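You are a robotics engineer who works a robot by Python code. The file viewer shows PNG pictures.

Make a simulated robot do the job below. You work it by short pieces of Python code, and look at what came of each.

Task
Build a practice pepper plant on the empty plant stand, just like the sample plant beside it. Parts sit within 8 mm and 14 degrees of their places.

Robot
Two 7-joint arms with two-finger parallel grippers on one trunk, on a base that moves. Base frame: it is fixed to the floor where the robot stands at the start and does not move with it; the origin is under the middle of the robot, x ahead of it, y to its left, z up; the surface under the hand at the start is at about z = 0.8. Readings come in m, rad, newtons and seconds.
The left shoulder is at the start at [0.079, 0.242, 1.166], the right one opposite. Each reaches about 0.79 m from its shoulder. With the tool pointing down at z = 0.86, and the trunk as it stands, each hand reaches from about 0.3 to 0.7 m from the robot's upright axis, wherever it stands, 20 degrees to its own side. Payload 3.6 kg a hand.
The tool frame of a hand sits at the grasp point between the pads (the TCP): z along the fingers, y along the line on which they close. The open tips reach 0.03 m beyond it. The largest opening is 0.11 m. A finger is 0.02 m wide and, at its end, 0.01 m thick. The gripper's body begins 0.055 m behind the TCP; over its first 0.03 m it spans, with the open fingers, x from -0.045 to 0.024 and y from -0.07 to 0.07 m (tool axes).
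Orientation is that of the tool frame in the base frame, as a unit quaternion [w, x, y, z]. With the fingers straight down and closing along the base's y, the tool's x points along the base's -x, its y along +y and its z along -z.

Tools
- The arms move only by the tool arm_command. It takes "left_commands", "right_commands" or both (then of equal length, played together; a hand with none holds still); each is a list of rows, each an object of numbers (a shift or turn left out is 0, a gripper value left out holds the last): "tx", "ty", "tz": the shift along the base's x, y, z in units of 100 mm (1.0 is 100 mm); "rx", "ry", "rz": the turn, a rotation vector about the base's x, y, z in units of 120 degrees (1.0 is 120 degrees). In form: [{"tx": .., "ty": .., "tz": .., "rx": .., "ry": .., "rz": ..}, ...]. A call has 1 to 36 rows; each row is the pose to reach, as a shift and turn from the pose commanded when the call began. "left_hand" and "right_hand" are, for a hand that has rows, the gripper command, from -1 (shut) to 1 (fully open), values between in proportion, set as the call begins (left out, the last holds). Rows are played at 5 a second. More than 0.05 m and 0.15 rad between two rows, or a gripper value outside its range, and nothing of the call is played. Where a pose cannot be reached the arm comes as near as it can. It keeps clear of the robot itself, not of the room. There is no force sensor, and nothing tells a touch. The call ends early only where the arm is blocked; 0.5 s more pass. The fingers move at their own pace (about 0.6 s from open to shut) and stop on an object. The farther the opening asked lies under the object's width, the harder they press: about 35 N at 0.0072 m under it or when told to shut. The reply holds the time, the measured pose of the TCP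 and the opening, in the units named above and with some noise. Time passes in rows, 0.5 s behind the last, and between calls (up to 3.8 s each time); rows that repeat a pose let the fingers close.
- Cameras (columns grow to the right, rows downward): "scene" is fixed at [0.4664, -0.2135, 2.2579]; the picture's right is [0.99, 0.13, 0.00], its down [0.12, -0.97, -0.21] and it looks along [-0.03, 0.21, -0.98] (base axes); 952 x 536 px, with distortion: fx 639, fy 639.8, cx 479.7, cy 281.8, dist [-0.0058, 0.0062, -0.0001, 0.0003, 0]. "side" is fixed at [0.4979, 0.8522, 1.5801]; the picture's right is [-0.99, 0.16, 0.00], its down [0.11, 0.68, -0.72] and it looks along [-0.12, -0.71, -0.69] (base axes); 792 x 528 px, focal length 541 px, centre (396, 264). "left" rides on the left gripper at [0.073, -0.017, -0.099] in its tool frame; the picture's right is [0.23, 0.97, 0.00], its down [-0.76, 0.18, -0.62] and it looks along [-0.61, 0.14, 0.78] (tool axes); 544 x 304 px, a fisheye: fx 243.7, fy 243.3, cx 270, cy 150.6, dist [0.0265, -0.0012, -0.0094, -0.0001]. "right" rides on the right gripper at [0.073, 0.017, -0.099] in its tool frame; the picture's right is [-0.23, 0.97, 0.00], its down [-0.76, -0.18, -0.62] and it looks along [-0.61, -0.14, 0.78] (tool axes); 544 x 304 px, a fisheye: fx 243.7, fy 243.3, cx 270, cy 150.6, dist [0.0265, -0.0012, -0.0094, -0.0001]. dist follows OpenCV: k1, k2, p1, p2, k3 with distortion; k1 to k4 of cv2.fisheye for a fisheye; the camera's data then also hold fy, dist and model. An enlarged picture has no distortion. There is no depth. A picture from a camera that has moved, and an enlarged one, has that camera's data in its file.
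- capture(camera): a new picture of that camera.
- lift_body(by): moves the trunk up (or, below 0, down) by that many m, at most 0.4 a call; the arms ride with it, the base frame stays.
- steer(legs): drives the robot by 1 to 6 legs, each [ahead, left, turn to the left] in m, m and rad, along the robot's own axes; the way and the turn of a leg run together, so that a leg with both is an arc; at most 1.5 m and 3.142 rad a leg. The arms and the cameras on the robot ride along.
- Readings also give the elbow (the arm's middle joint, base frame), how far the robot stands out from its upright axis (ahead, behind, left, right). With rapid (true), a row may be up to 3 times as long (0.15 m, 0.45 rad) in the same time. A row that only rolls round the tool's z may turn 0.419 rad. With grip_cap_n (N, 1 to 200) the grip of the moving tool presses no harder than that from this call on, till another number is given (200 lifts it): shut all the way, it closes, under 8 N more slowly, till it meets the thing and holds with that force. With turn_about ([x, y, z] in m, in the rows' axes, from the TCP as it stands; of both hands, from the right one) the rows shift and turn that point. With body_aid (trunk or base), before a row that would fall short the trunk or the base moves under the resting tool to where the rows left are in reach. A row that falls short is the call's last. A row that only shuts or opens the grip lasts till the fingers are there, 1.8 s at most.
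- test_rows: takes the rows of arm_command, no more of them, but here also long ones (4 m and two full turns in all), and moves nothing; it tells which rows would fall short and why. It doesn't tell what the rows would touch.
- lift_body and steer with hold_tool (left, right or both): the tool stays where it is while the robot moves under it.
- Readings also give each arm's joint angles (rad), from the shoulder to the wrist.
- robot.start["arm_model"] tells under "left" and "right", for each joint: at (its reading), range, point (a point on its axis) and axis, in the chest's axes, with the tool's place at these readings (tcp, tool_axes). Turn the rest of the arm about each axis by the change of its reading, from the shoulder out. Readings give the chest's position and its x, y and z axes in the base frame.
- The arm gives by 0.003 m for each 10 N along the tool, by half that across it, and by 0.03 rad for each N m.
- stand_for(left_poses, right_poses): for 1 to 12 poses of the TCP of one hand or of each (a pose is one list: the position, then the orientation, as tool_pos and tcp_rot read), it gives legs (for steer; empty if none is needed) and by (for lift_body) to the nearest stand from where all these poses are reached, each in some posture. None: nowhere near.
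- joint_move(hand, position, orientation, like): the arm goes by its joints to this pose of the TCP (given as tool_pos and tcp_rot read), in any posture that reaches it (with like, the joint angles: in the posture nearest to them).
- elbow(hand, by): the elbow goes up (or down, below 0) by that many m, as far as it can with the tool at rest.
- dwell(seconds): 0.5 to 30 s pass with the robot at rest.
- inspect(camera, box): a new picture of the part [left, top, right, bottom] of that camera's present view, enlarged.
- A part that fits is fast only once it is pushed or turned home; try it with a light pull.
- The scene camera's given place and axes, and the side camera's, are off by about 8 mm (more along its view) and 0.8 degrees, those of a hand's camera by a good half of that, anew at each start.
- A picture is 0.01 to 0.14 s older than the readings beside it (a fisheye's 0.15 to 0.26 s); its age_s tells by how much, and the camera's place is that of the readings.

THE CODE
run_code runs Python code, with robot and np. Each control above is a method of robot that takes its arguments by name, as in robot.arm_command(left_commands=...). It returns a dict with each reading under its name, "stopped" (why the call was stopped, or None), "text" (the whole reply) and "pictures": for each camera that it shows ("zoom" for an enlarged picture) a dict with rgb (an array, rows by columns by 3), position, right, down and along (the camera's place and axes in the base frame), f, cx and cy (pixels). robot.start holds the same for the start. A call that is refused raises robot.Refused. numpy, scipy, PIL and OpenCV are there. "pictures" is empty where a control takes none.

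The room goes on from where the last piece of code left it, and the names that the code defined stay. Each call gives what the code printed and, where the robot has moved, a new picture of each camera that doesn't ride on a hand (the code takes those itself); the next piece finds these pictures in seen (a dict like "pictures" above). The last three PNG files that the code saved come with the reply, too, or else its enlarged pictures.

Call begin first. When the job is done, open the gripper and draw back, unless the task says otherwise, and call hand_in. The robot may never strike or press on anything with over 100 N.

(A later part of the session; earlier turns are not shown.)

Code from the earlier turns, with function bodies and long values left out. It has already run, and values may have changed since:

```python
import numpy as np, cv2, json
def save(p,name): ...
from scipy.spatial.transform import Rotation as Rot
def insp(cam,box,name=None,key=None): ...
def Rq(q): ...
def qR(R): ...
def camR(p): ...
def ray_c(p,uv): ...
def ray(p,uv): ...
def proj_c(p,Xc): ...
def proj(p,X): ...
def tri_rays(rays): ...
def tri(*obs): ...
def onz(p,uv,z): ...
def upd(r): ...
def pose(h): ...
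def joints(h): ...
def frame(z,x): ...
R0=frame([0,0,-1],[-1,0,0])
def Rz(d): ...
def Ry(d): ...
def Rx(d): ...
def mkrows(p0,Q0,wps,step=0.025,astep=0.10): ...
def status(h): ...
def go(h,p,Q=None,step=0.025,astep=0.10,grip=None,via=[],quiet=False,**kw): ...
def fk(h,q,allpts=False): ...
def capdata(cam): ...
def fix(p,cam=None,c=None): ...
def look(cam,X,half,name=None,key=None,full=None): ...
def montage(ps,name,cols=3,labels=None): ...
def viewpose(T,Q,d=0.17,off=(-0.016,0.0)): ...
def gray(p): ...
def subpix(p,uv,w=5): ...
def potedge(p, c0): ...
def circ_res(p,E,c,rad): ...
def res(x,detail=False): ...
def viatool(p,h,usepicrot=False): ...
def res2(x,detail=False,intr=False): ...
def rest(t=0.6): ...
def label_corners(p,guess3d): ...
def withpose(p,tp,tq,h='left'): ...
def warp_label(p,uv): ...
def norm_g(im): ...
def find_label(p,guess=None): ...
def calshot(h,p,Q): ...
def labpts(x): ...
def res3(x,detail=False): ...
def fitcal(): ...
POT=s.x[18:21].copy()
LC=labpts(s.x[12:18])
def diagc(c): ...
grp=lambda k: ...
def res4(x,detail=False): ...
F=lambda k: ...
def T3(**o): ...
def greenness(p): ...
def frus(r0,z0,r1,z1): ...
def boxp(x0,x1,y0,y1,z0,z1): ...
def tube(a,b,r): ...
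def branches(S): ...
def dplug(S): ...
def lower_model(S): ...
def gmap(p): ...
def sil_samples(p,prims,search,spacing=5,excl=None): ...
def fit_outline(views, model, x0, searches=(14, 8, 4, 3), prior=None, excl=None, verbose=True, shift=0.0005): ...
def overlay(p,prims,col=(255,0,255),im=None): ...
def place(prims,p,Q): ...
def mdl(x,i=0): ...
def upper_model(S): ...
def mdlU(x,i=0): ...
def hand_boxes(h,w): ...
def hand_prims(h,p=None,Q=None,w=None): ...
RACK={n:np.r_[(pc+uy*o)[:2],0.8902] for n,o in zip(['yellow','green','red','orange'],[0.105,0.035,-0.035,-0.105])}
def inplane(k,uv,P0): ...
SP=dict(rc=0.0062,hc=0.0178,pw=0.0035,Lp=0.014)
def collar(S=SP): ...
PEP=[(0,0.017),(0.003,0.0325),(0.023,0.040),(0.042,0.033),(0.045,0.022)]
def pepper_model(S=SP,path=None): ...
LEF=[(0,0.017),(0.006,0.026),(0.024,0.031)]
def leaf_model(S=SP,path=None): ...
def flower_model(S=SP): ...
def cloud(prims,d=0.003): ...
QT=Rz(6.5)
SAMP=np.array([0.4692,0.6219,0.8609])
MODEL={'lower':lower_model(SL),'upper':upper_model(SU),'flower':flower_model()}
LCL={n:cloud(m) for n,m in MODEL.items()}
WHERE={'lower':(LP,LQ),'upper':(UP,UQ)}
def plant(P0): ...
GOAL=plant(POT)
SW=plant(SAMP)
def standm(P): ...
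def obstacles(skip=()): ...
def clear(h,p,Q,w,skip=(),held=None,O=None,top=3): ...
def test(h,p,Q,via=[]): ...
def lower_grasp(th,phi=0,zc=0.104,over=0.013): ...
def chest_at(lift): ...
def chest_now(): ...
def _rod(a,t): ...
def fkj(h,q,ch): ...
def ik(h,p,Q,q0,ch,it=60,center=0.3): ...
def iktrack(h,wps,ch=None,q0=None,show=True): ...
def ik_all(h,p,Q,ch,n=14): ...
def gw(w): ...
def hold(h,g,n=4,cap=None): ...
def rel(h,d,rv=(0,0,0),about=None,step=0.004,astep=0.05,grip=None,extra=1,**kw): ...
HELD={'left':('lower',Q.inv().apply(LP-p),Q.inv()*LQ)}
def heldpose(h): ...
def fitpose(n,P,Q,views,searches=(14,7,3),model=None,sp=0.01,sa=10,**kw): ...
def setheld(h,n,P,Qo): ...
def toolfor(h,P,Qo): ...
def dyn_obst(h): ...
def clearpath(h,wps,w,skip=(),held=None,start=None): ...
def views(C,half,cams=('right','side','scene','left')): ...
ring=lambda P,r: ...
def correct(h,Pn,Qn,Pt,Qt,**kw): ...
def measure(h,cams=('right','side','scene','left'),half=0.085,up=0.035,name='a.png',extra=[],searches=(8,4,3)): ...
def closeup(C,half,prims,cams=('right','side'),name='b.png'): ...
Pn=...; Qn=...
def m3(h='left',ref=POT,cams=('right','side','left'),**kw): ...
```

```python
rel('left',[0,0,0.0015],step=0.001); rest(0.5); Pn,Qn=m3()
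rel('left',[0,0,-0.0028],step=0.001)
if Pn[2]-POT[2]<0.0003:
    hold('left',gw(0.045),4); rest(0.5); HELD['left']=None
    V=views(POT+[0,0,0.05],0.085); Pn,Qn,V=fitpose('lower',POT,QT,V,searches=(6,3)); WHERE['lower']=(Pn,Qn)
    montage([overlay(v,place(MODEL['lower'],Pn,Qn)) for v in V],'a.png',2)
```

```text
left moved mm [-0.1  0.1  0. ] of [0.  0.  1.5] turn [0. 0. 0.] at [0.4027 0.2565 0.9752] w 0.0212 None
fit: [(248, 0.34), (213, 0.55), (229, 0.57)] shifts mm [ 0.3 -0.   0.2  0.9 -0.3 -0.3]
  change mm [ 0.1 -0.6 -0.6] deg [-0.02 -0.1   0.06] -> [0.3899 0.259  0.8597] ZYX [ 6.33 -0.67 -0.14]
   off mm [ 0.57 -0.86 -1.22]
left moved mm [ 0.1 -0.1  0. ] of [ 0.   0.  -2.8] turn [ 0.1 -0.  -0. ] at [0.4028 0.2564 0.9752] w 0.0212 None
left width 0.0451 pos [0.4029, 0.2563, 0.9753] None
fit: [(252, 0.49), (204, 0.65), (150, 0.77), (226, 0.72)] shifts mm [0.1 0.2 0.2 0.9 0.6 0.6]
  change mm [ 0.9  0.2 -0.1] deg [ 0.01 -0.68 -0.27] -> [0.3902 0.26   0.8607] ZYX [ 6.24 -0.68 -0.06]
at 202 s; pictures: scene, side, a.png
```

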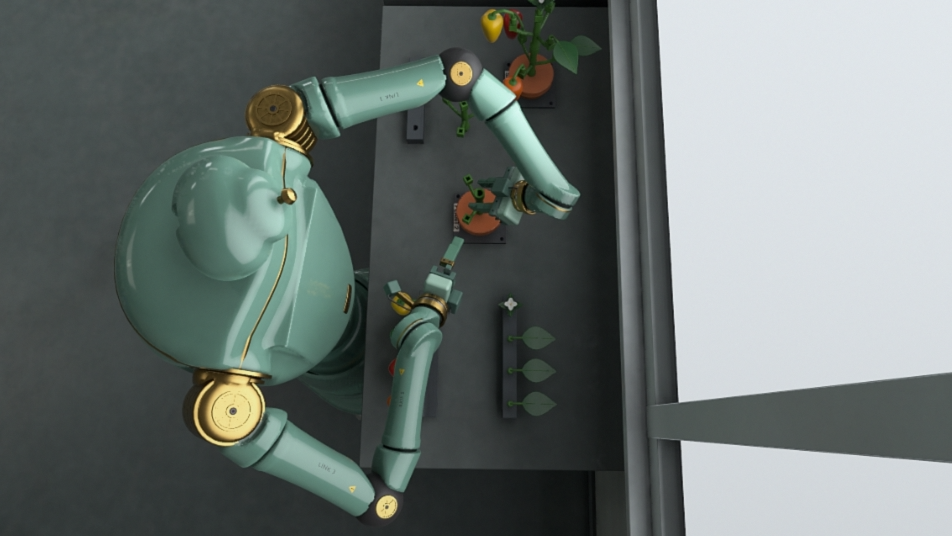

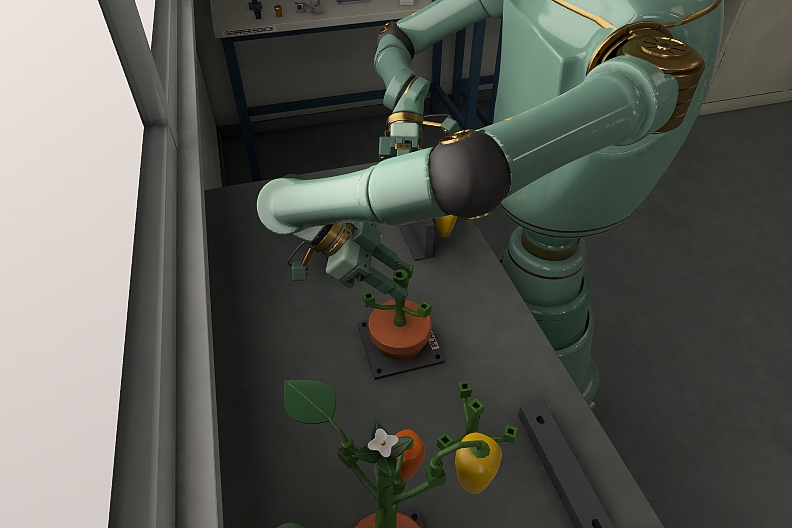

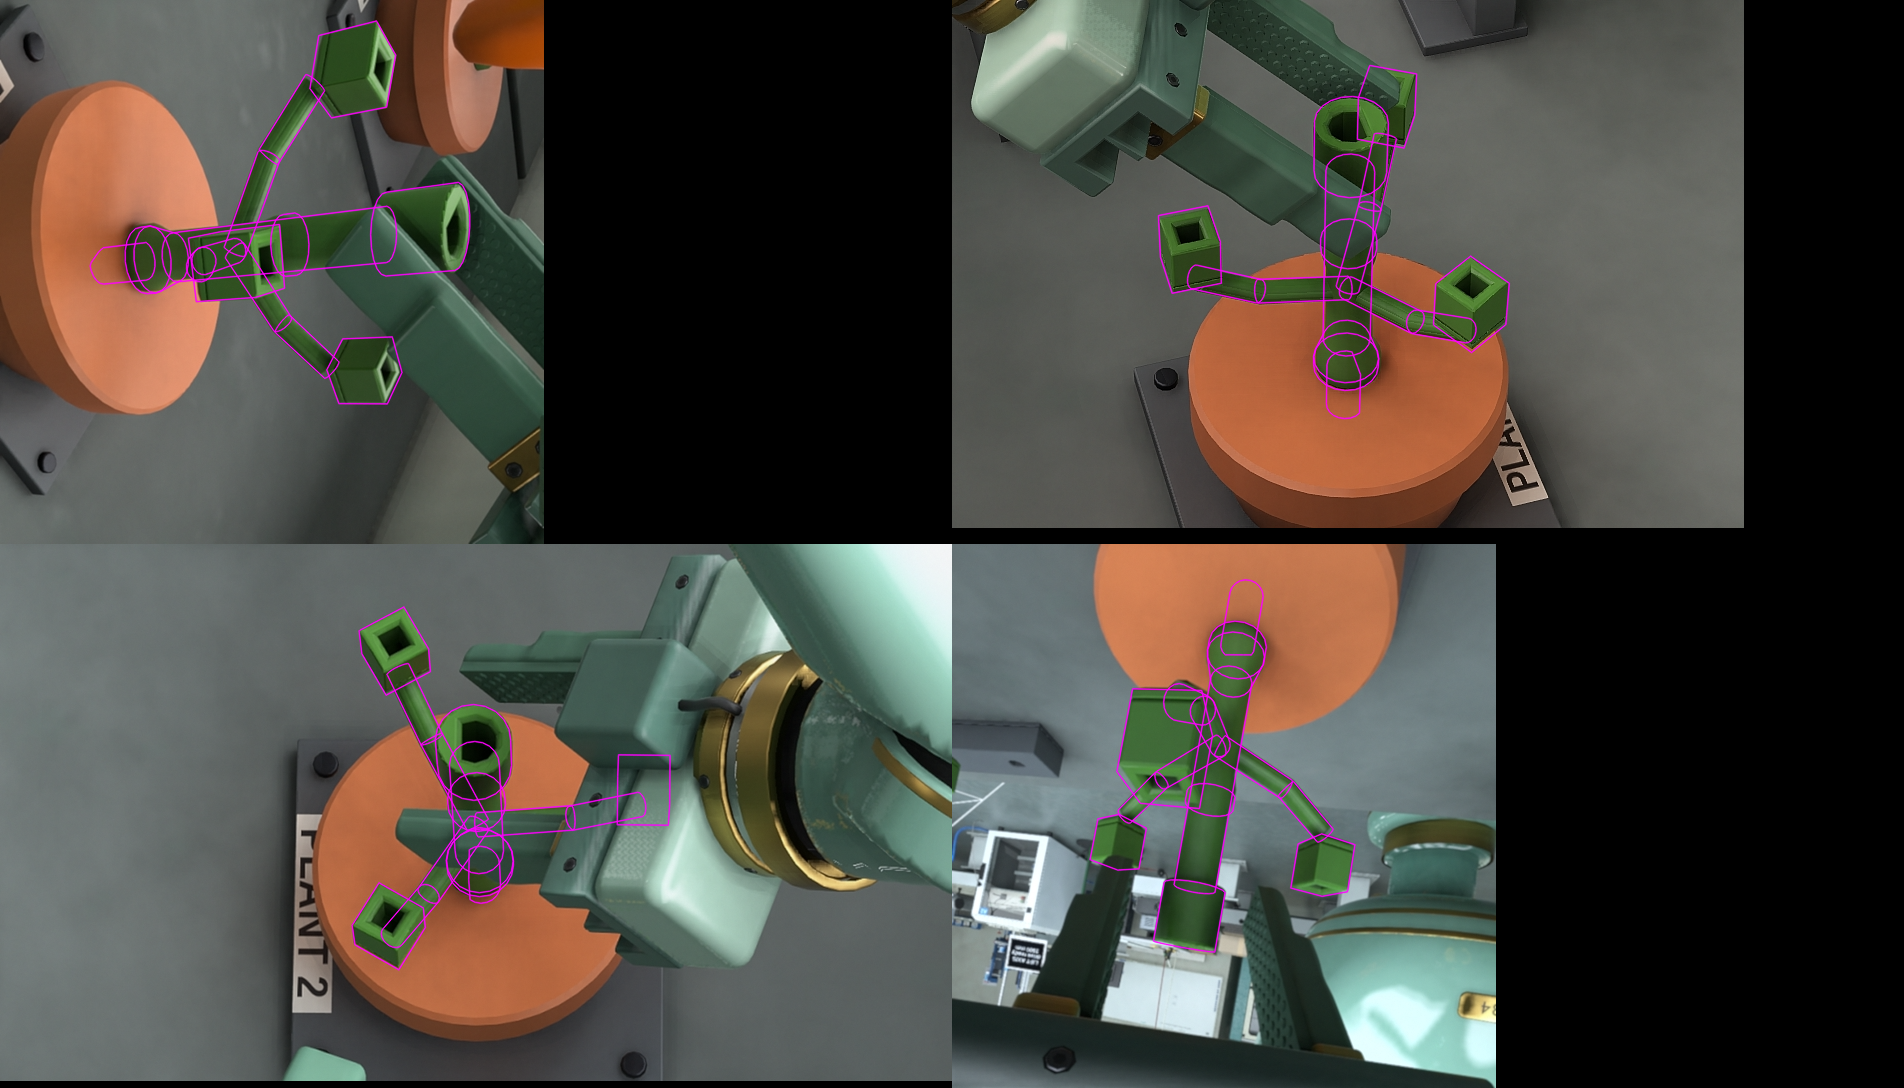

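```python
p,Q=pose('left'); w=[(p-Q.apply([0,0,0.06]),Q),(np.array([0.43,0.24,1.10]),Rz(-173.5)*R0)]
print(clearpath('left',w,0.045)); go('left',*w[1],via=w[:1]); status('left')
w=[(np.array([0.37,-0.05,1.09]),Rx(40)*R0),(np.array([0.40,-0.40,1.12]),Rz(-20)*R0)]
print(clearpath('right',w,0.11),test('right',*w[1],via=w[:1])); go('right',*w[1],via=w[:1]); status('right')
def part_grasp(n,camin=True,ztip=0.003):
    # tool in the part's frame; camin: camera on the stem's side (away from the fruit or blade)
    return np.array([0,0,ztip+0.03]),(R0 if camin else Rz(180)*R0)
for lift in (0.07,0.0):
  for n in ['orange','red','yellow','leaf1','leaf2','leaf3']:
    for camin in (True,False):
        ps,Qs=part_grasp(n,camin); P,Qo=WHERE[n]; Pg,Qg=GOAL[n]
        a=ik_all('left',P+Qo.apply(ps),Qo*Qs,chest_at(lift),6); b=ik_all('left',Pg+Qg.apply(ps),Qg*Qs,chest_at(lift),6)
        print(lift,n,camin,'pick',[(np.round(q,1).tolist(),round(float(m),2)) for q,m,e in a],'place',[(np.round(q[4:],1).tolist(),round(float(m),2)) for q,m,e in b])
```

```text
[(11.0, 'lower', 'tip-'), (40.7, 'lower', 'tip-')]
left at [0.4304 0.2408 1.0988] err mm [ 0.4  0.8 -1.2] deg [-0.3368 -0.1339  0.381 ] w 0.0451 stopped None
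left pos [0.4304 0.2408 1.0988] z [ 0.0024 -0.0059 -1.    ] x [0.9928 0.1198 0.0016] w 0.0451 q [ 1.822  0.939 -1.621  1.986 -2.093  1.946  0.532] elb [0.2639, 0.4745, 1.2788] stopped None
[(48.8, 'yellow', 'fin-'), (115.1, 'red', 'tip-')] every row is in reach
right at [ 0.3997 -0.3986  1.121 ] err mm [-0.3  1.4  1. ] deg [-0.0731  0.2457 -0.1687] w 0.1099 stopped None
right pos [ 0.3997 -0.3986  1.121 ] z [-0.0043 -0.0013 -1.    ] x [-0.9387  0.3448  0.0036] w 0.1099 q [ 1.883  1.346 -1.625  1.955 -2.183  2.103 -2.894] elb [0.1478, -0.5387, 1.2698] stopped None
0.07 orange True pick [([1.2, -0.4, -1.6, 1.3, 1.8, -1.9, -0.8], 0.04), ([1.3, -0.4, -1.7, 1.3, -2.5, 1.8, 1.2], 0.03)] place [([1.9, -2.0, -0.1], 0.29), ([-1.8, 1.0, 2.2], 0.11)]
0.07 orange False pick [([1.3, -0.4, -1.6, 1.3, 1.8, -1.9, 2.4], 0.04), ([1.5, -0.4, -1.8, 1.3, -2.2, 1.6, -1.8], 0.01)] place [([-2.2, 1.5, -1.1], 0.29), ([1.9, -1.4, 2.9], 0.1)]
0.07 red True pick [([1.6, -0.2, -1.9, 1.6, -2.2, 1.5, 1.5], 0.22)] place [([1.9, -1.7, -2.5], 0.27)]
0.07 red False pick [([1.4, -0.1, -1.7, 1.6, 1.8, -1.8, 2.5], 0.26), ([0.8, -0.2, -1.2, 1.6, 2.7, 2.6, -2.7], 0.16)] place [([-2.4, 1.8, 2.7], 0.27), ([1.9, -1.6, 0.6], 0.27)]
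0.07 yellow True pick [([1.7, 0.2, -2.1, 2.1, -2.2, 1.3, 1.7], 0.4), ([1.2, 0.3, -1.6, 2.1, 1.8, -2.1, -0.5], 0.4), ([0.8, 0.2, -1.2, 2.1, 2.7, 2.8, 0.4], 0.09)] place [([-2.0, 1.8, 0.7], 0.14), ([2.3, -1.9, -1.2], 0.14)]
0.07 yellow False pick [([1.5, 0.3, -1.9, 2.1, 1.7, -1.6, 2.5], 0.4)] place [([-2.1, 2.0, -2.5], 0.14)]
0.07 leaf1 True pick [([1.4, 0.0, -1.7, 1.2, 1.8, -1.6, 1.8], 0.43), ([1.5, 0.0, -1.8, 1.2, -2.1, 1.5, -2.3], 0.41), ([0.9, -0.1, -0.8, 1.2, 2.8, 2.2, -3.0], 0.0)] place [([2.0, -1.7, 1.6], 0.58)]
0.07 leaf1 False pick [([1.3, 0.0, -1.5, 1.2, 1.7, -1.7, -1.4], 0.43), ([1.4, 0.0, -1.7, 1.2, -2.2, 1.5, 0.8], 0.42)] place [([-2.3, 1.7, 0.5], 0.58), ([2.0, -1.7, -1.6], 0.58), ([2.8, 2.8, -0.5], 0.01)]
0.07 leaf2 True pick [([1.3, -0.3, -1.6, 0.8, 1.7, -1.7, 1.7], 0.15), ([1.4, -0.3, -1.8, 0.8, -2.0, 1.5, -2.4], 0.13)] place [([-2.2, 2.1, -1.8], 0.45), ([2.3, -1.8, 2.6], 0.37), ([2.7, -2.8, -3.0], 0.0)]
0.07 leaf2 False pick [([1.3, -0.3, -1.5, 0.8, 1.7, -1.7, -1.5], 0.15), ([1.4, -0.3, -1.7, 0.8, -2.2, 1.6, 0.7], 0.14)] place [([-2.1, 1.9, 1.5], 0.45), ([2.3, -1.9, -0.5], 0.45)]
0.07 leaf3 True pick [] place [([2.3, -1.8, 0.7], 0.47), ([-1.9, 1.8, 2.8], 0.22)]
0.07 leaf3 False pick [] place [([-1.9, 1.7, -0.3], 0.47), ([2.3, -2.1, -2.2], 0.47)]
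0.0 orange True pick [([1.5, -0.4, -1.6, 1.4, 2.0, -2.0, -0.6], 0.03), ([1.7, -0.4, -1.7, 1.4, -2.2, 1.8, 1.4], 0.03)] place [([-2.1, 1.8, 2.0], 0.19), ([2.2, -1.9, -0.0], 0.19)]
0.0 orange False pick [([1.6, -0.4, -1.6, 1.4, 2.0, -1.9, 2.5], 0.03), ([1.7, -0.4, -1.7, 1.4, -2.1, 1.7, -1.8], 0.02)] place [([-2.2, 1.9, -1.2], 0.19), ([2.1, -1.4, 2.9], 0.11)]
0.0 red True pick [([1.7, -0.2, -1.7, 1.7, -2.2, 1.8, 1.5], 0.24), ([1.1, -0.2, -1.3, 1.7, 2.8, 2.9, 0.5], 0.01)] place [([-2.2, 1.9, -0.5], 0.17), ([2.2, -2.0, -2.4], 0.17)]
0.0 red False pick [([1.7, -0.2, -1.7, 1.7, 2.1, -1.7, 2.5], 0.23), ([1.7, -0.2, -1.7, 1.7, -2.1, 1.7, -1.6], 0.23)] place [([2.2, -1.9, 0.7], 0.17)]
0.0 yellow True pick [([1.7, 0.3, -1.7, 2.2, -2.2, 1.7, 1.6], 0.27), ([1.5, 0.3, -1.6, 2.2, 2.0, -2.0, -0.4], 0.27)] place [([-1.9, 2.0, 0.7], 0.15), ([2.6, -2.0, -1.1], 0.15)]
0.0 yellow False pick [([2.0, 0.2, -2.0, 2.2, -2.0, 1.3, -1.4], 0.27), ([2.0, 0.2, -2.0, 2.2, 1.9, -1.3, 2.5], 0.27)] place [([-1.9, 2.1, -2.5], 0.15), ([2.7, -2.0, 2.0], 0.15)]
0.0 leaf1 True pick [([1.6, 0.1, -1.7, 1.4, 2.0, -1.7, 1.9], 0.49), ([1.7, 0.1, -1.8, 1.4, -2.0, 1.6, -2.2], 0.48)] place [([2.2, -1.8, 1.7], 0.47), ([-2.1, 1.8, -2.6], 0.44)]
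0.0 leaf1 False pick [([1.5, 0.1, -1.5, 1.4, 1.9, -1.9, -1.1], 0.49), ([1.8, 0.0, -2.0, 1.4, -1.8, 1.4, 1.0], 0.43)] place [([-2.0, 1.7, 0.6], 0.47), ([2.2, -1.9, -1.4], 0.47)]
0.0 leaf2 True pick [([1.5, -0.2, -1.6, 1.1, 2.0, -1.8, 1.9], 0.24), ([1.7, -0.2, -1.9, 1.1, -1.9, 1.5, -2.2], 0.21)] place [([-2.0, 2.1, -1.8], 0.44)]
0.0 leaf2 False pick [([1.5, -0.2, -1.6, 1.1, 1.9, -1.8, -1.2], 0.25), ([1.6, -0.2, -1.7, 1.1, -2.1, 1.7, 0.9], 0.24), ([1.0, -0.4, -0.7, 1.1, 2.6, 2.5, 0.0], 0.04)] place [([-2.0, 2.2, 1.3], 0.44)]
0.0 leaf3 True pick [] place [([2.6, -2.0, 0.8], 0.31), ([-1.9, 2.0, 2.7], 0.3)]
0.0 leaf3 False pick [] place [([-1.9, 2.0, -0.5], 0.46), ([2.6, -2.1, -2.2], 0.28)]
at 211 s; pictures: scene, side
```

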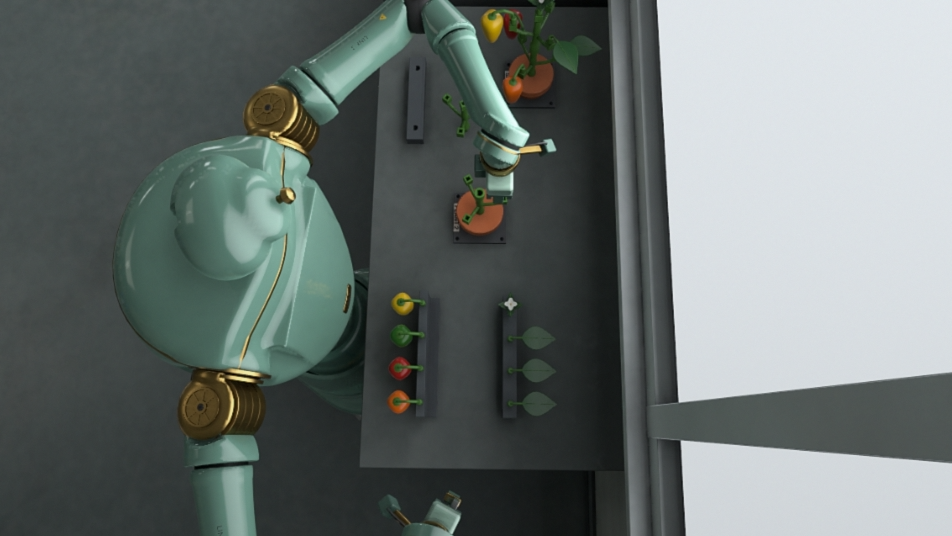

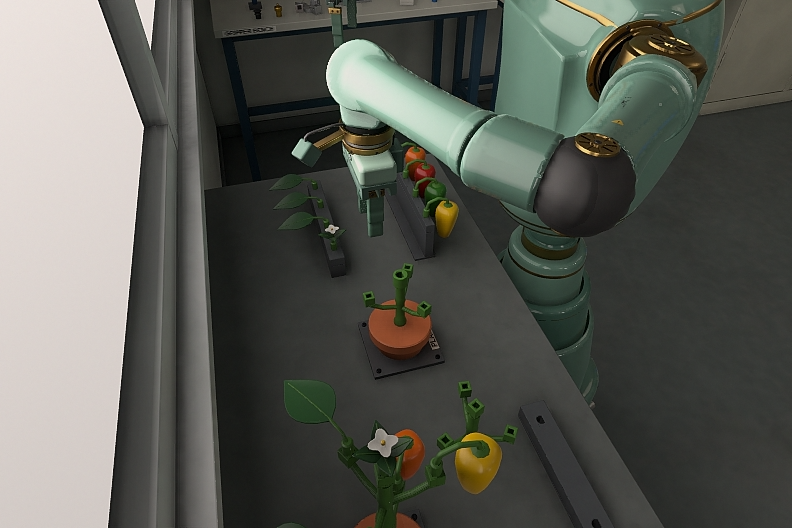

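```python
r=upd(robot.steer(legs=[[0,-0.13,0]])); print(r['text']); rest(1.0)
Q=Rz(-100)*R0; p=np.array([0.40,0.22,1.09]); print(clearpath('left',[(p,Q)],0.045)); go('left',p,Q); rest(0.8)
def regcheck(h):
    f=capdata(h); s_=look(h,LC.mean(0),0.05,None,None,f); uv,cc,fr=find_label(s_); q=F(s_)
    P=np.array([onz(q,u,LC[0,2]) for u in uv]); print('label cc',round(cc,3),fr,'offset mm',np.round((P-LC).mean(0)*1000,2)); 
regcheck('left')
V=views(POT+[0,0,0.06],0.085,('left','side','scene')); Pn,Qn,V=fitpose('lower',*WHERE['lower'],V,searches=(8,4,3))
montage([overlay(v,place(MODEL['lower'],Pn,Qn)) for v in V],'a.png',2)
```

```text
t: 212.5
left_tool_pos: [0.4303, 0.114, 1.0993]
left_tcp_rot: [0.001, 0.998, 0.059, 0.0]
left_gripper_width: 0.0451
left_joint angles: [1.81, 0.935, -1.627, 1.984, -2.096, 1.937, 0.534]
left_elbow: [0.2581, 0.3517, 1.2806]
right_tool_pos: [0.3994, -0.5264, 1.1212]
right_tcp_rot: [-0.002, 0.175, 0.984, -0.001]
right_gripper_width: 0.1099
right_joint angles: [1.883, 1.346, -1.625, 1.955, -2.183, 2.105, -2.896]
right_elbow: [0.1517, -0.665, 1.2694]
trunk travel left (down, up): [-0.367, 0.396]
robot x, y, heading: [-0.0021, -0.1303, 0.001]
stands out: [0.528, 0.275, 0.541, 0.604]
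chest position: [0.0345, -0.1277, 1.2548]
chest axes: [[0.9955, -0.0001, -0.0944], [0.0, 1.0, -0.0005], [0.0944, 0.0005, 0.9955]]
[(86.2, 'lower', 'tip-')]
left at [0.3981 0.2203 1.0908] err mm [-1.9  0.3  0.8] deg [-0.1614  0.0141 -0.1395] w 0.0451 stopped None
label cc 0.95 0.13098094095695056 offset mm [-0.62 -1.68  0.  ]
fit: [(226, 0.5), (229, 0.7), (101, 0.82)] shifts mm [ 0.2  1.7 -0.5]
  change mm [-1.1  0.   0.1] deg [-0.14  0.81  0.18] -> [0.3891 0.26   0.8608] ZYX [ 6.42  0.14 -0.12]
at 217 s; pictures: scene, side, a.png
```

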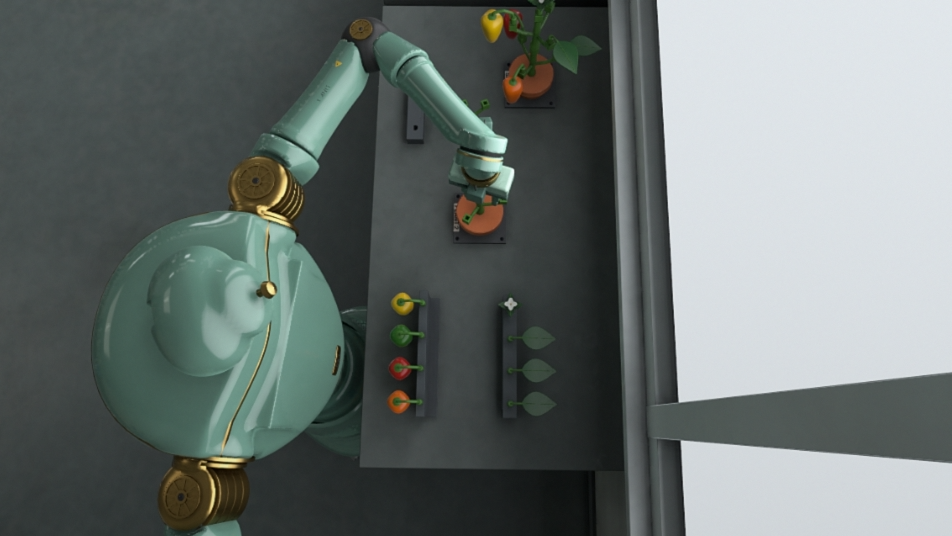

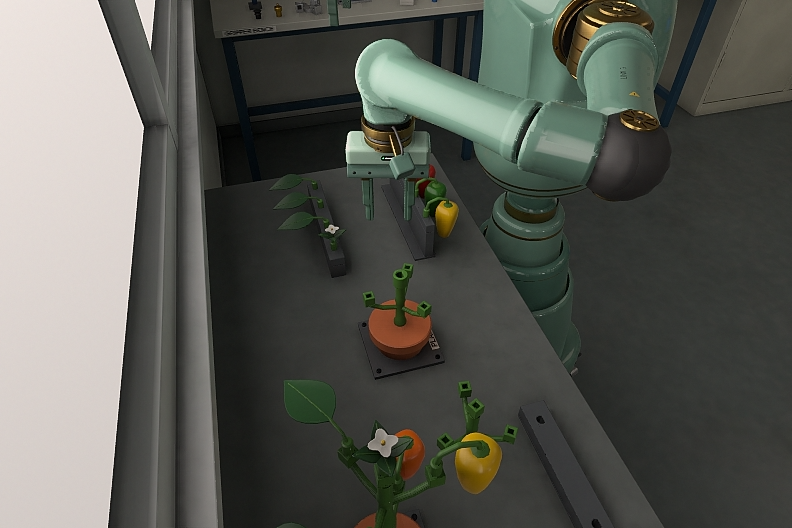

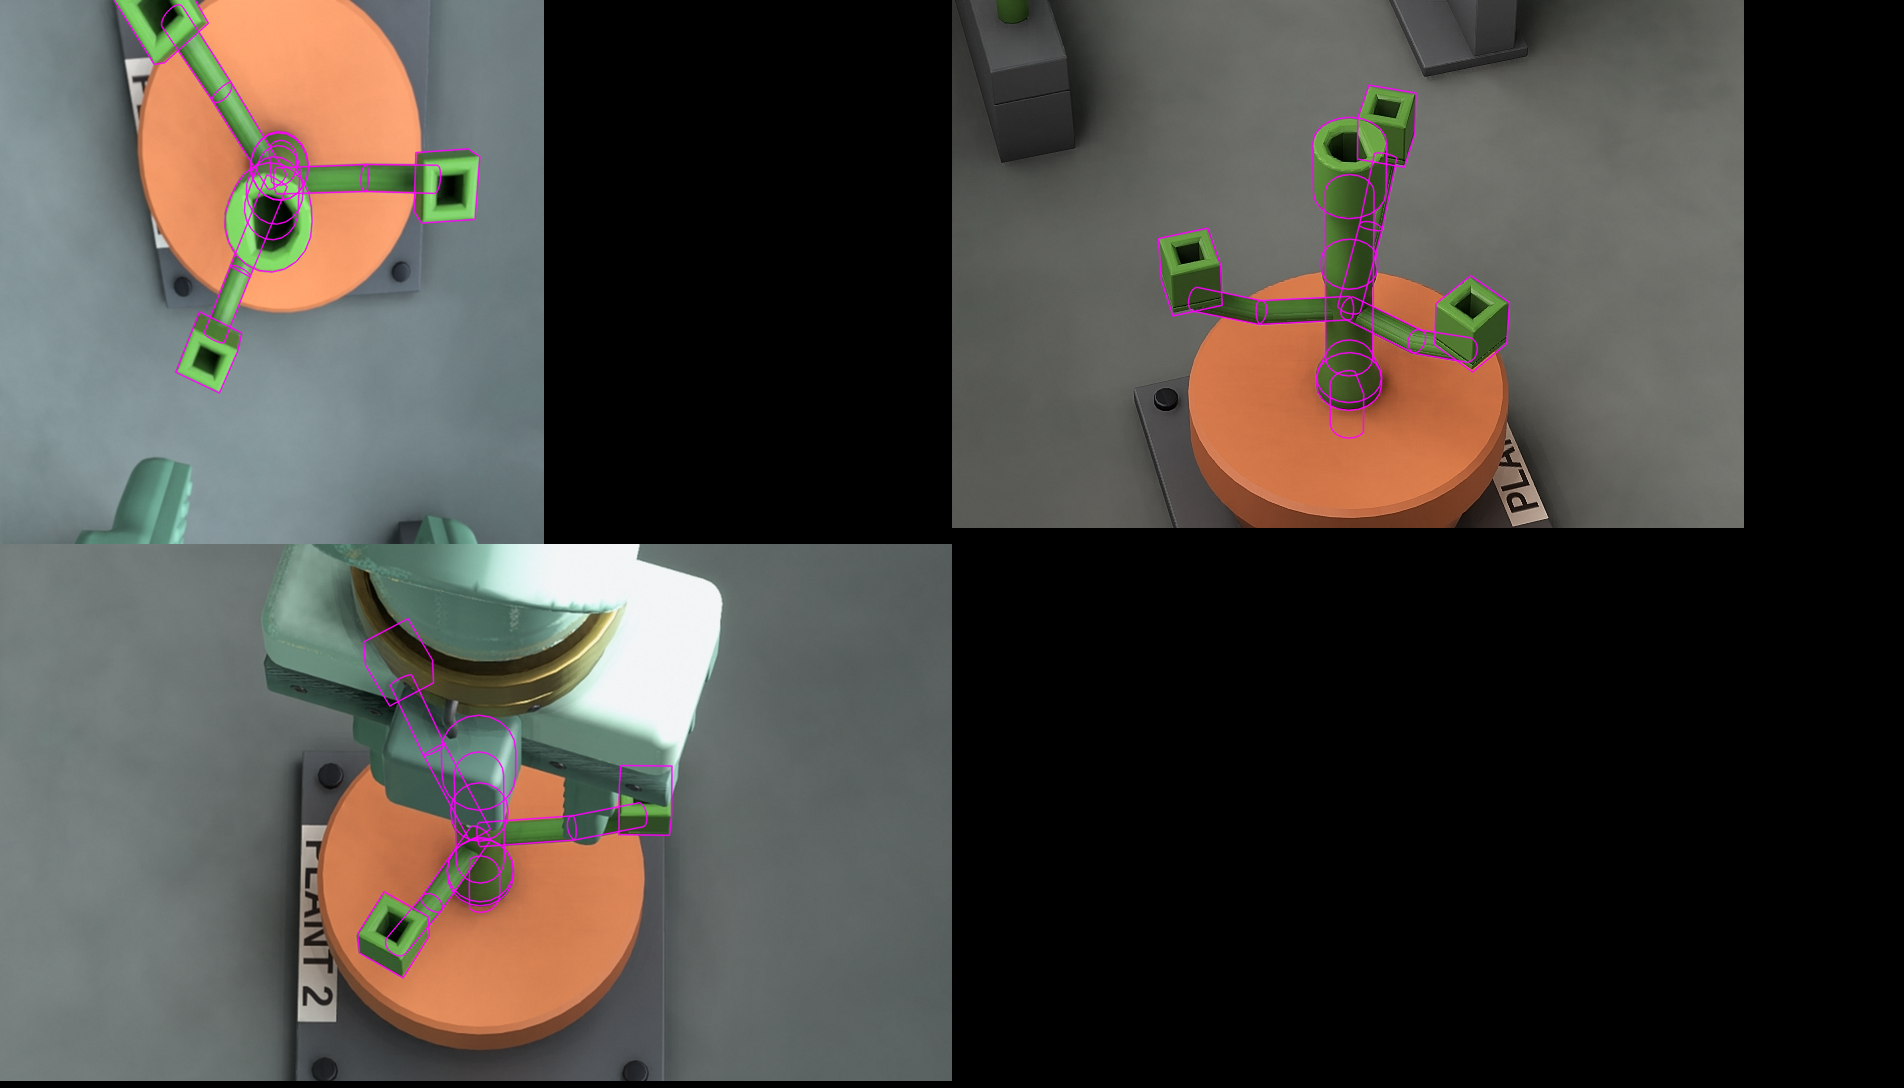

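```python
WHERE['lower']=(Pn,Qn)
def noplug(M): return [M[0]]+M[2:]
def fitshape(n,keys_,kind):
    P,Qo=WHERE[n]; path0=np.array(PEP if kind=='p' else LEF)
    def md(x,i=0):
        S=dict(SP,rc=x[6],hc=x[7]); path=np.r_[path0[:1],x[8:].reshape(-1,2)]
        M=(pepper_model if kind=='p' else leaf_model)(S,[tuple(a) for a in path]); return place(noplug(M),P+x[:3],Rot.from_rotvec(x[3:6]*20)*Qo)
    x0=np.r_[np.zeros(6),SP['rc'],SP['hc'],path0[1:].ravel()]
    x,V=fit_outline([F(k) for k in keys_],md,x0,searches=(8,4,3),prior=lambda x:np.r_[x[:2]/0.003,x[2]/0.0003,x[3:6]*20/0.1,(x[6:]-x0[6:])/0.003])
    print(n,np.round(x[:3]*1000,1),np.round(np.degrees(x[3:6]*20),1),np.round(x[6:]*1000,1)); return x,[overlay(v,md(x)) for v in V]
xo,i1=fitshape('orange',['P0b','P1b','sdR','scP'],'p')
xr,i2=fitshape('red',['P0b','P1b','sdR','scP'],'p')
xl,i3=fitshape('leaf2',['Q0b','Q1b','sdLf','scQ'],'l')
montage([i1[1],i1[2],i3[0],i3[2]],'a.png',2)
```

```text
fit: [(51, 0.28), (40, 0.37), (74, 0.28), (24, 0.88)] shifts mm [ 0.6 -0.5  0.4 -0.   0.3 -0.1]
orange [-0.2  0.   0.2] [ 0.5 -2.6 -1.5] [ 6.2 18.3  3.  32.6 22.8 41.8 42.4 34.1 45.  22. ]
fit: [(36, 0.59), (24, 0.9), (119, 0.33), (22, 0.89)] shifts mm [ 0.5 -0.5  0.2  0.1  0.3 -0.1]
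red [ 0.  0. -0.] [ 0.9 -3.1 -0.8] [ 6.  18.4  3.5 32.2 22.  40.4 40.9 34.1 46.7 23. ]
fit: [(64, 0.51), (47, 0.82), (82, 0.24), (31, 1.16)] shifts mm [ 0.8 -0.5  0.7 -0.8  1.1 -0.2]
leaf2 [ 0.6 -0.1 -0.2] [-0.4  2.6  0.6] [ 6.1 18.4  6.  26.8 23.8 31.9]
at 217 s; pictures: a.png
```

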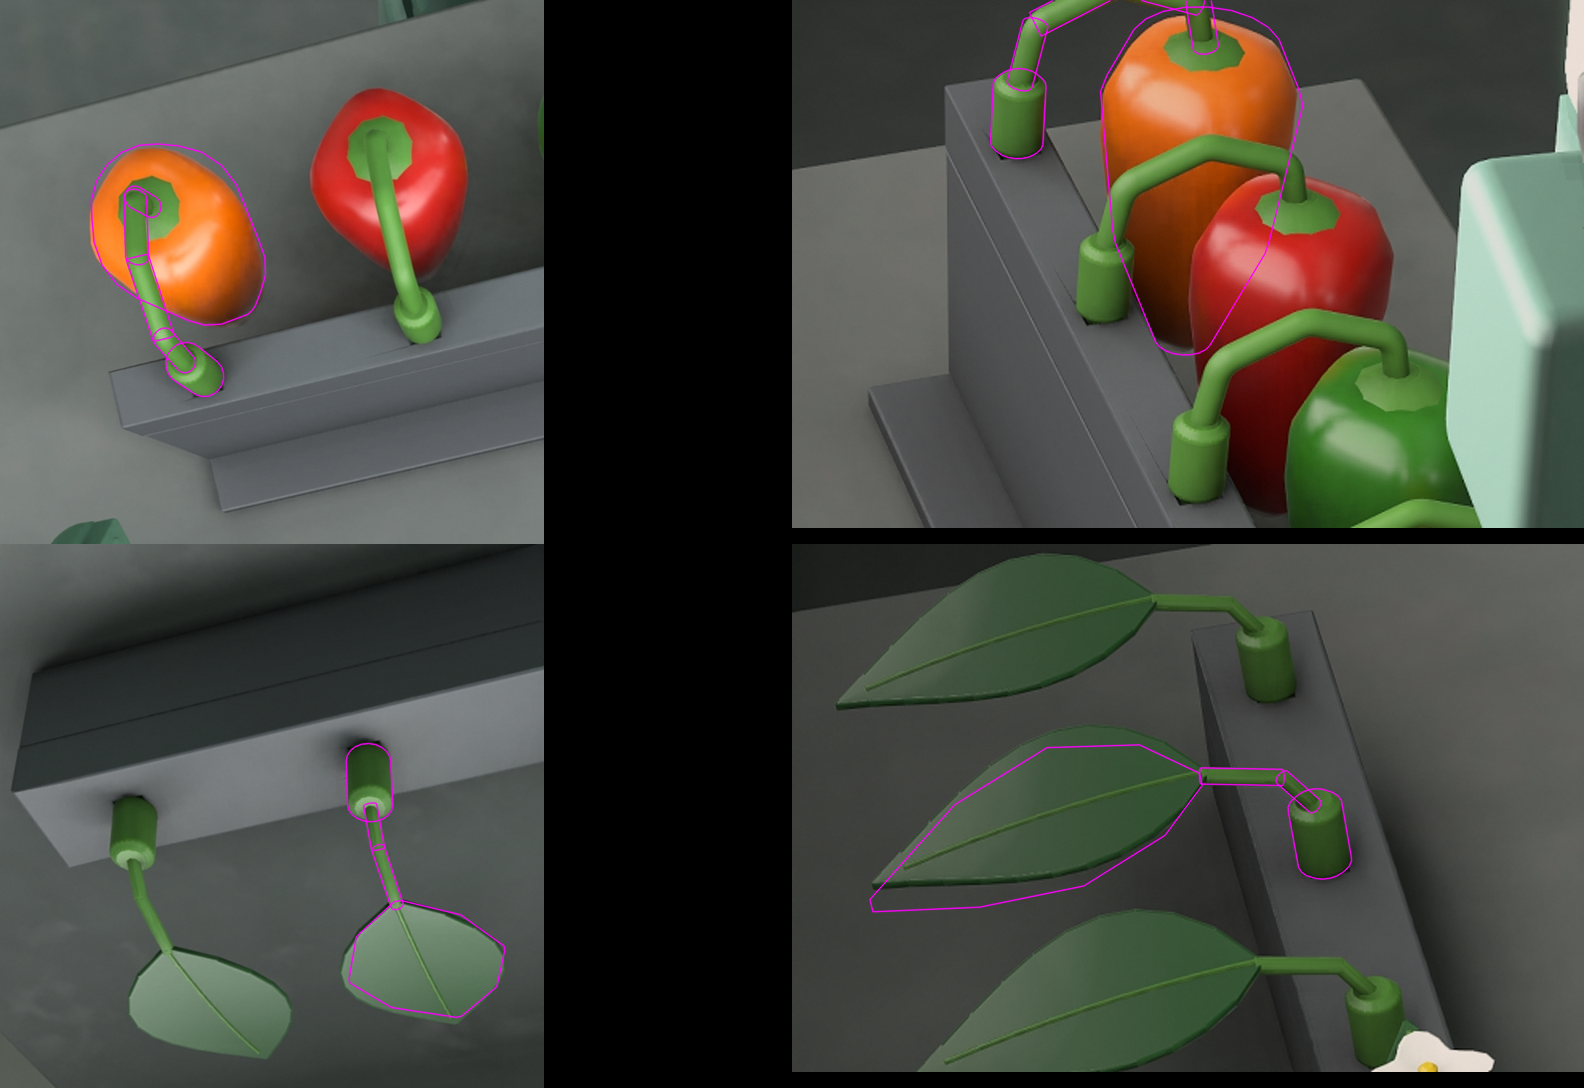

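```python
SP.update(rc=0.0061,hc=0.0183)
# sample pose from both stems
def mdS(x,i=0):
    Q=Rot.from_rotvec(x[3:6]*20); out=[]
    for n in SW:
        M=MODEL[n] if n in('lower','upper') else [(v,0) for v,_ in MODEL[n]]
        if n in('lower','upper'): M=M[1:]
        out+=place(M,SAMP+x[:3]+Q.apply(SW[n][0]-SAMP)+([0,0,x[6]] if n=='upper' else 0),Q*SW[n][1])
    return out
x,V=fit_outline([F(k) for k in ['S0a','S0b','scS','sdSF']],mdS,np.zeros(7),searches=(6,3),prior=lambda x:x/0.003); print(np.round(x[:3]*1000,2),np.degrees(x[3:6]*20),x[6]*1000)
SAMP=SAMP+x[:3]; SW=plant(SAMP); dzU=x[6]; S0a,S0b,scS,sdSF=V
def samplefit(n,V,kind):
    P,Qo=SW[n]; path0=np.array(PEP if kind=='p' else LEF)
    def md(x,i=0):
        path=np.r_[path0[:1],x[3:].reshape(-1,2)]
        M=(pepper_model if kind=='p' else leaf_model)(SP,[tuple(a) for a in path]); return place(noplug(M)+[(boxp(-.008,.008,-.008,.008,-.019,-0.0005),0)],P+x[:3],Qo)
    x0=np.r_[np.zeros(3),path0[1:].ravel()]
    x,V=fit_outline(V,md,x0,searches=(6,3),prior=lambda x:(x-x0)/0.003,shift=0.0002); print(n,np.round(x*1000,1)); return x,[overlay(v,md(x)) for v in V]
xy,i1=samplefit('yellow',[S0b,sdSF,scS,F('sdU')],'p'); xl3,i2=samplefit('leaf3',[S0b,sdSF,scS,F('S1c')],'l')
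tip,e=tri((scS,(739,313)),(F('S1c'),(0,405)),(F('S0'),(260,439))); print(SW['leaf3'][1].inv().apply(tip-SW['leaf3'][0])*1000,e)
tip,e=tri((scS,(868,182)),(F('S1c'),(487,495)),(F('S1'),(272,416))); print(SW['leaf1'][1].inv().apply(tip-SW['leaf1'][0])*1000,e)
montage([i1[0],i1[1],i2[0],i2[1]],'a.png',2)
```

```text
fit: [(226, 0.47), (268, 0.51), (198, 0.47), (223, 0.27)] shifts mm [-0.1  0.3  0.  -0.2  0.2  0.2]
[-0.21 -1.13 -0.01] [ 0.0813 -0.2108 -0.1601] 1.3211077127569346
fit: [(89, 0.41), (25, 0.21), (3, 0.35), (40, 0.19)] shifts mm [-0.  0.  0.]
yellow [-0.4  0.2  0.7  3.3 32.4 21.8 40.5 41.4 33.3 44.7 21.9]
fit: [(39, 1.39), (45, 0.34), (21, 0.48), (38, 0.43)] shifts mm [-0.   0.   0.1 -0.2 -0.1 -0.1]
leaf3 [-0.8  0.2  0.1  5.8 28.4 23.3 32.8]
[99.9463  0.1027 22.1553] [0.0004 0.0002 0.0003]
[99.8542  0.0805 21.7813] [0.0004 0.0002 0.0003]
at 217 s; pictures: a.png
```

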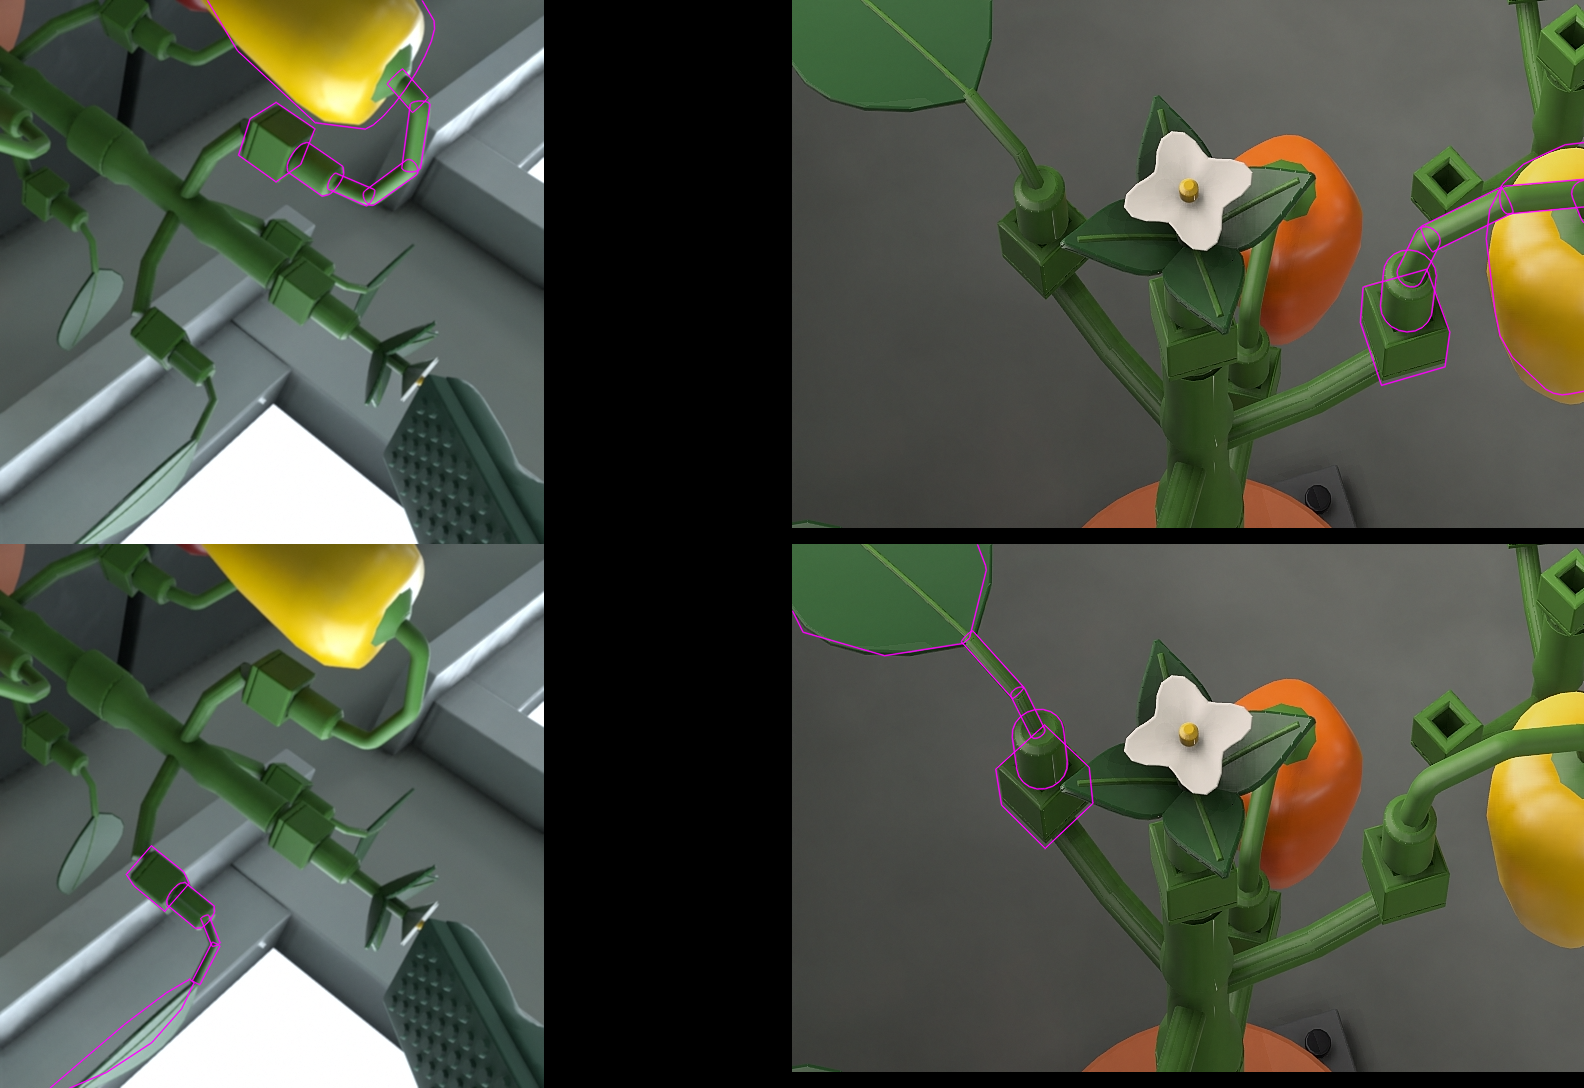

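```python
PEP=[(0,0.017),(0.0034,0.0322),(0.022,0.0405),(0.0415,0.0335),(0.045,0.022)]; LEF=[(0,0.017),(0.0062,0.0276),(0.0238,0.0325)]
def leaf_model(S=SP,path=None):
    path=path or LEF
    out=collar(S)+[(tube([a[0],0,a[1]],[b[0],0,b[1]],0.0018),0.7) for a,b in zip(path[:-1],path[1:])]
    out.append((np.array([[x,s*y,z+dz] for x,y,z in[(0.024,0.001,0.0325),(0.033,0.016,0.034),(0.043,0.023,0.034),(0.055,0.0255,0.033),(0.067,0.023,0.0315),(0.08,0.017,0.029),(0.1,0.001,0.0215)] for s in(-1,1) for dz in(-0.0012,0.0012)]),0)); return out
def remodel():
    for n in ['yellow','green','red','orange']: MODEL[n]=pepper_model(SP,PEP)
    for n in ['leaf1','leaf2','leaf3']: MODEL[n]=leaf_model(SP,LEF)
    MODEL['flower']=flower_model(SP)
    for n in MODEL: LCL[n]=cloud(MODEL[n])
remodel()
for n in ['yellow','green','red','orange']: WHERE[n]=(RACK[n],Rz(186.5)*Ry(2.8))
for n in ['leaf1','leaf2','leaf3']: WHERE[n]=(RACK[n]+[0.0003,0,0],QT*Ry(2.8))
def safe_go(h,wps,w,minc=8,skip=(),step=0.025,**kw):
    c=clearpath(h,wps,w,skip=skip,held=HELD.get(h)); t=test(h,*wps[-1],via=wps[:-1]); print('clear',c,t[:300])
    assert min(x[0] for x in c)>=minc and 'every row' in t
    i=0
    while i<len(wps):
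        j=i+1
        while j<len(wps) and len(mkrows(*pose(h),wps[i:j+1],step))<=35: j+=1
        r=go(h,*wps[j-1],via=wps[i:j-1],step=step,**kw); assert not r['stopped']; i=j
def pregrasp(n,camin,via=[],h='left'):
    P,Qo=WHERE[n]; ps,Qs=part_grasp(n,camin,0.0035); pG=P+Qo.apply(ps); QG=Qo*Qs; pre=pG+Qo.apply([0,0,0.022])
    safe_go(h,via+[(np.r_[pre[:2],max(pre[2]+0.05,1.02)],QG),(pre,QG)],0.034,grip=gw(0.034)); rest(0.7); status(h)
    V=views(P+[0,0,0.015],0.04,(h,'side'))
    montage([overlay(v,place(noplug(MODEL[n]),P,Qo)+hand_prims(h)[:2]) for v in V],'a.png',2); return pG,QG
pG,QG=pregrasp('leaf1',False,via=[(np.array([0.45,0.1,1.09]),Rz(-150)*R0)])
```

```text
clear [(88.9, 'lower', 'tip-'), (92.5, 'flower', 'tip-'), (13.9, 'leaf1', 'tip-')] every row is in reach
left at [ 0.496  -0.0257  0.9057] err mm [ 1.2764 -0.7465  0.2663] deg [ 0.054  -0.1565  0.0368] w 0.0342 stopped None
left pos [ 0.4961 -0.0256  0.906 ] z [-0.0458 -0.0046 -0.9989] x [ 0.9924  0.1138 -0.046 ] w 0.0342 q [ 1.405  0.38  -1.689  1.398 -2.208  1.597  0.689] elb [0.3399, 0.2041, 1.1734] stopped None
at 223 s; pictures: scene, side, a.png
```

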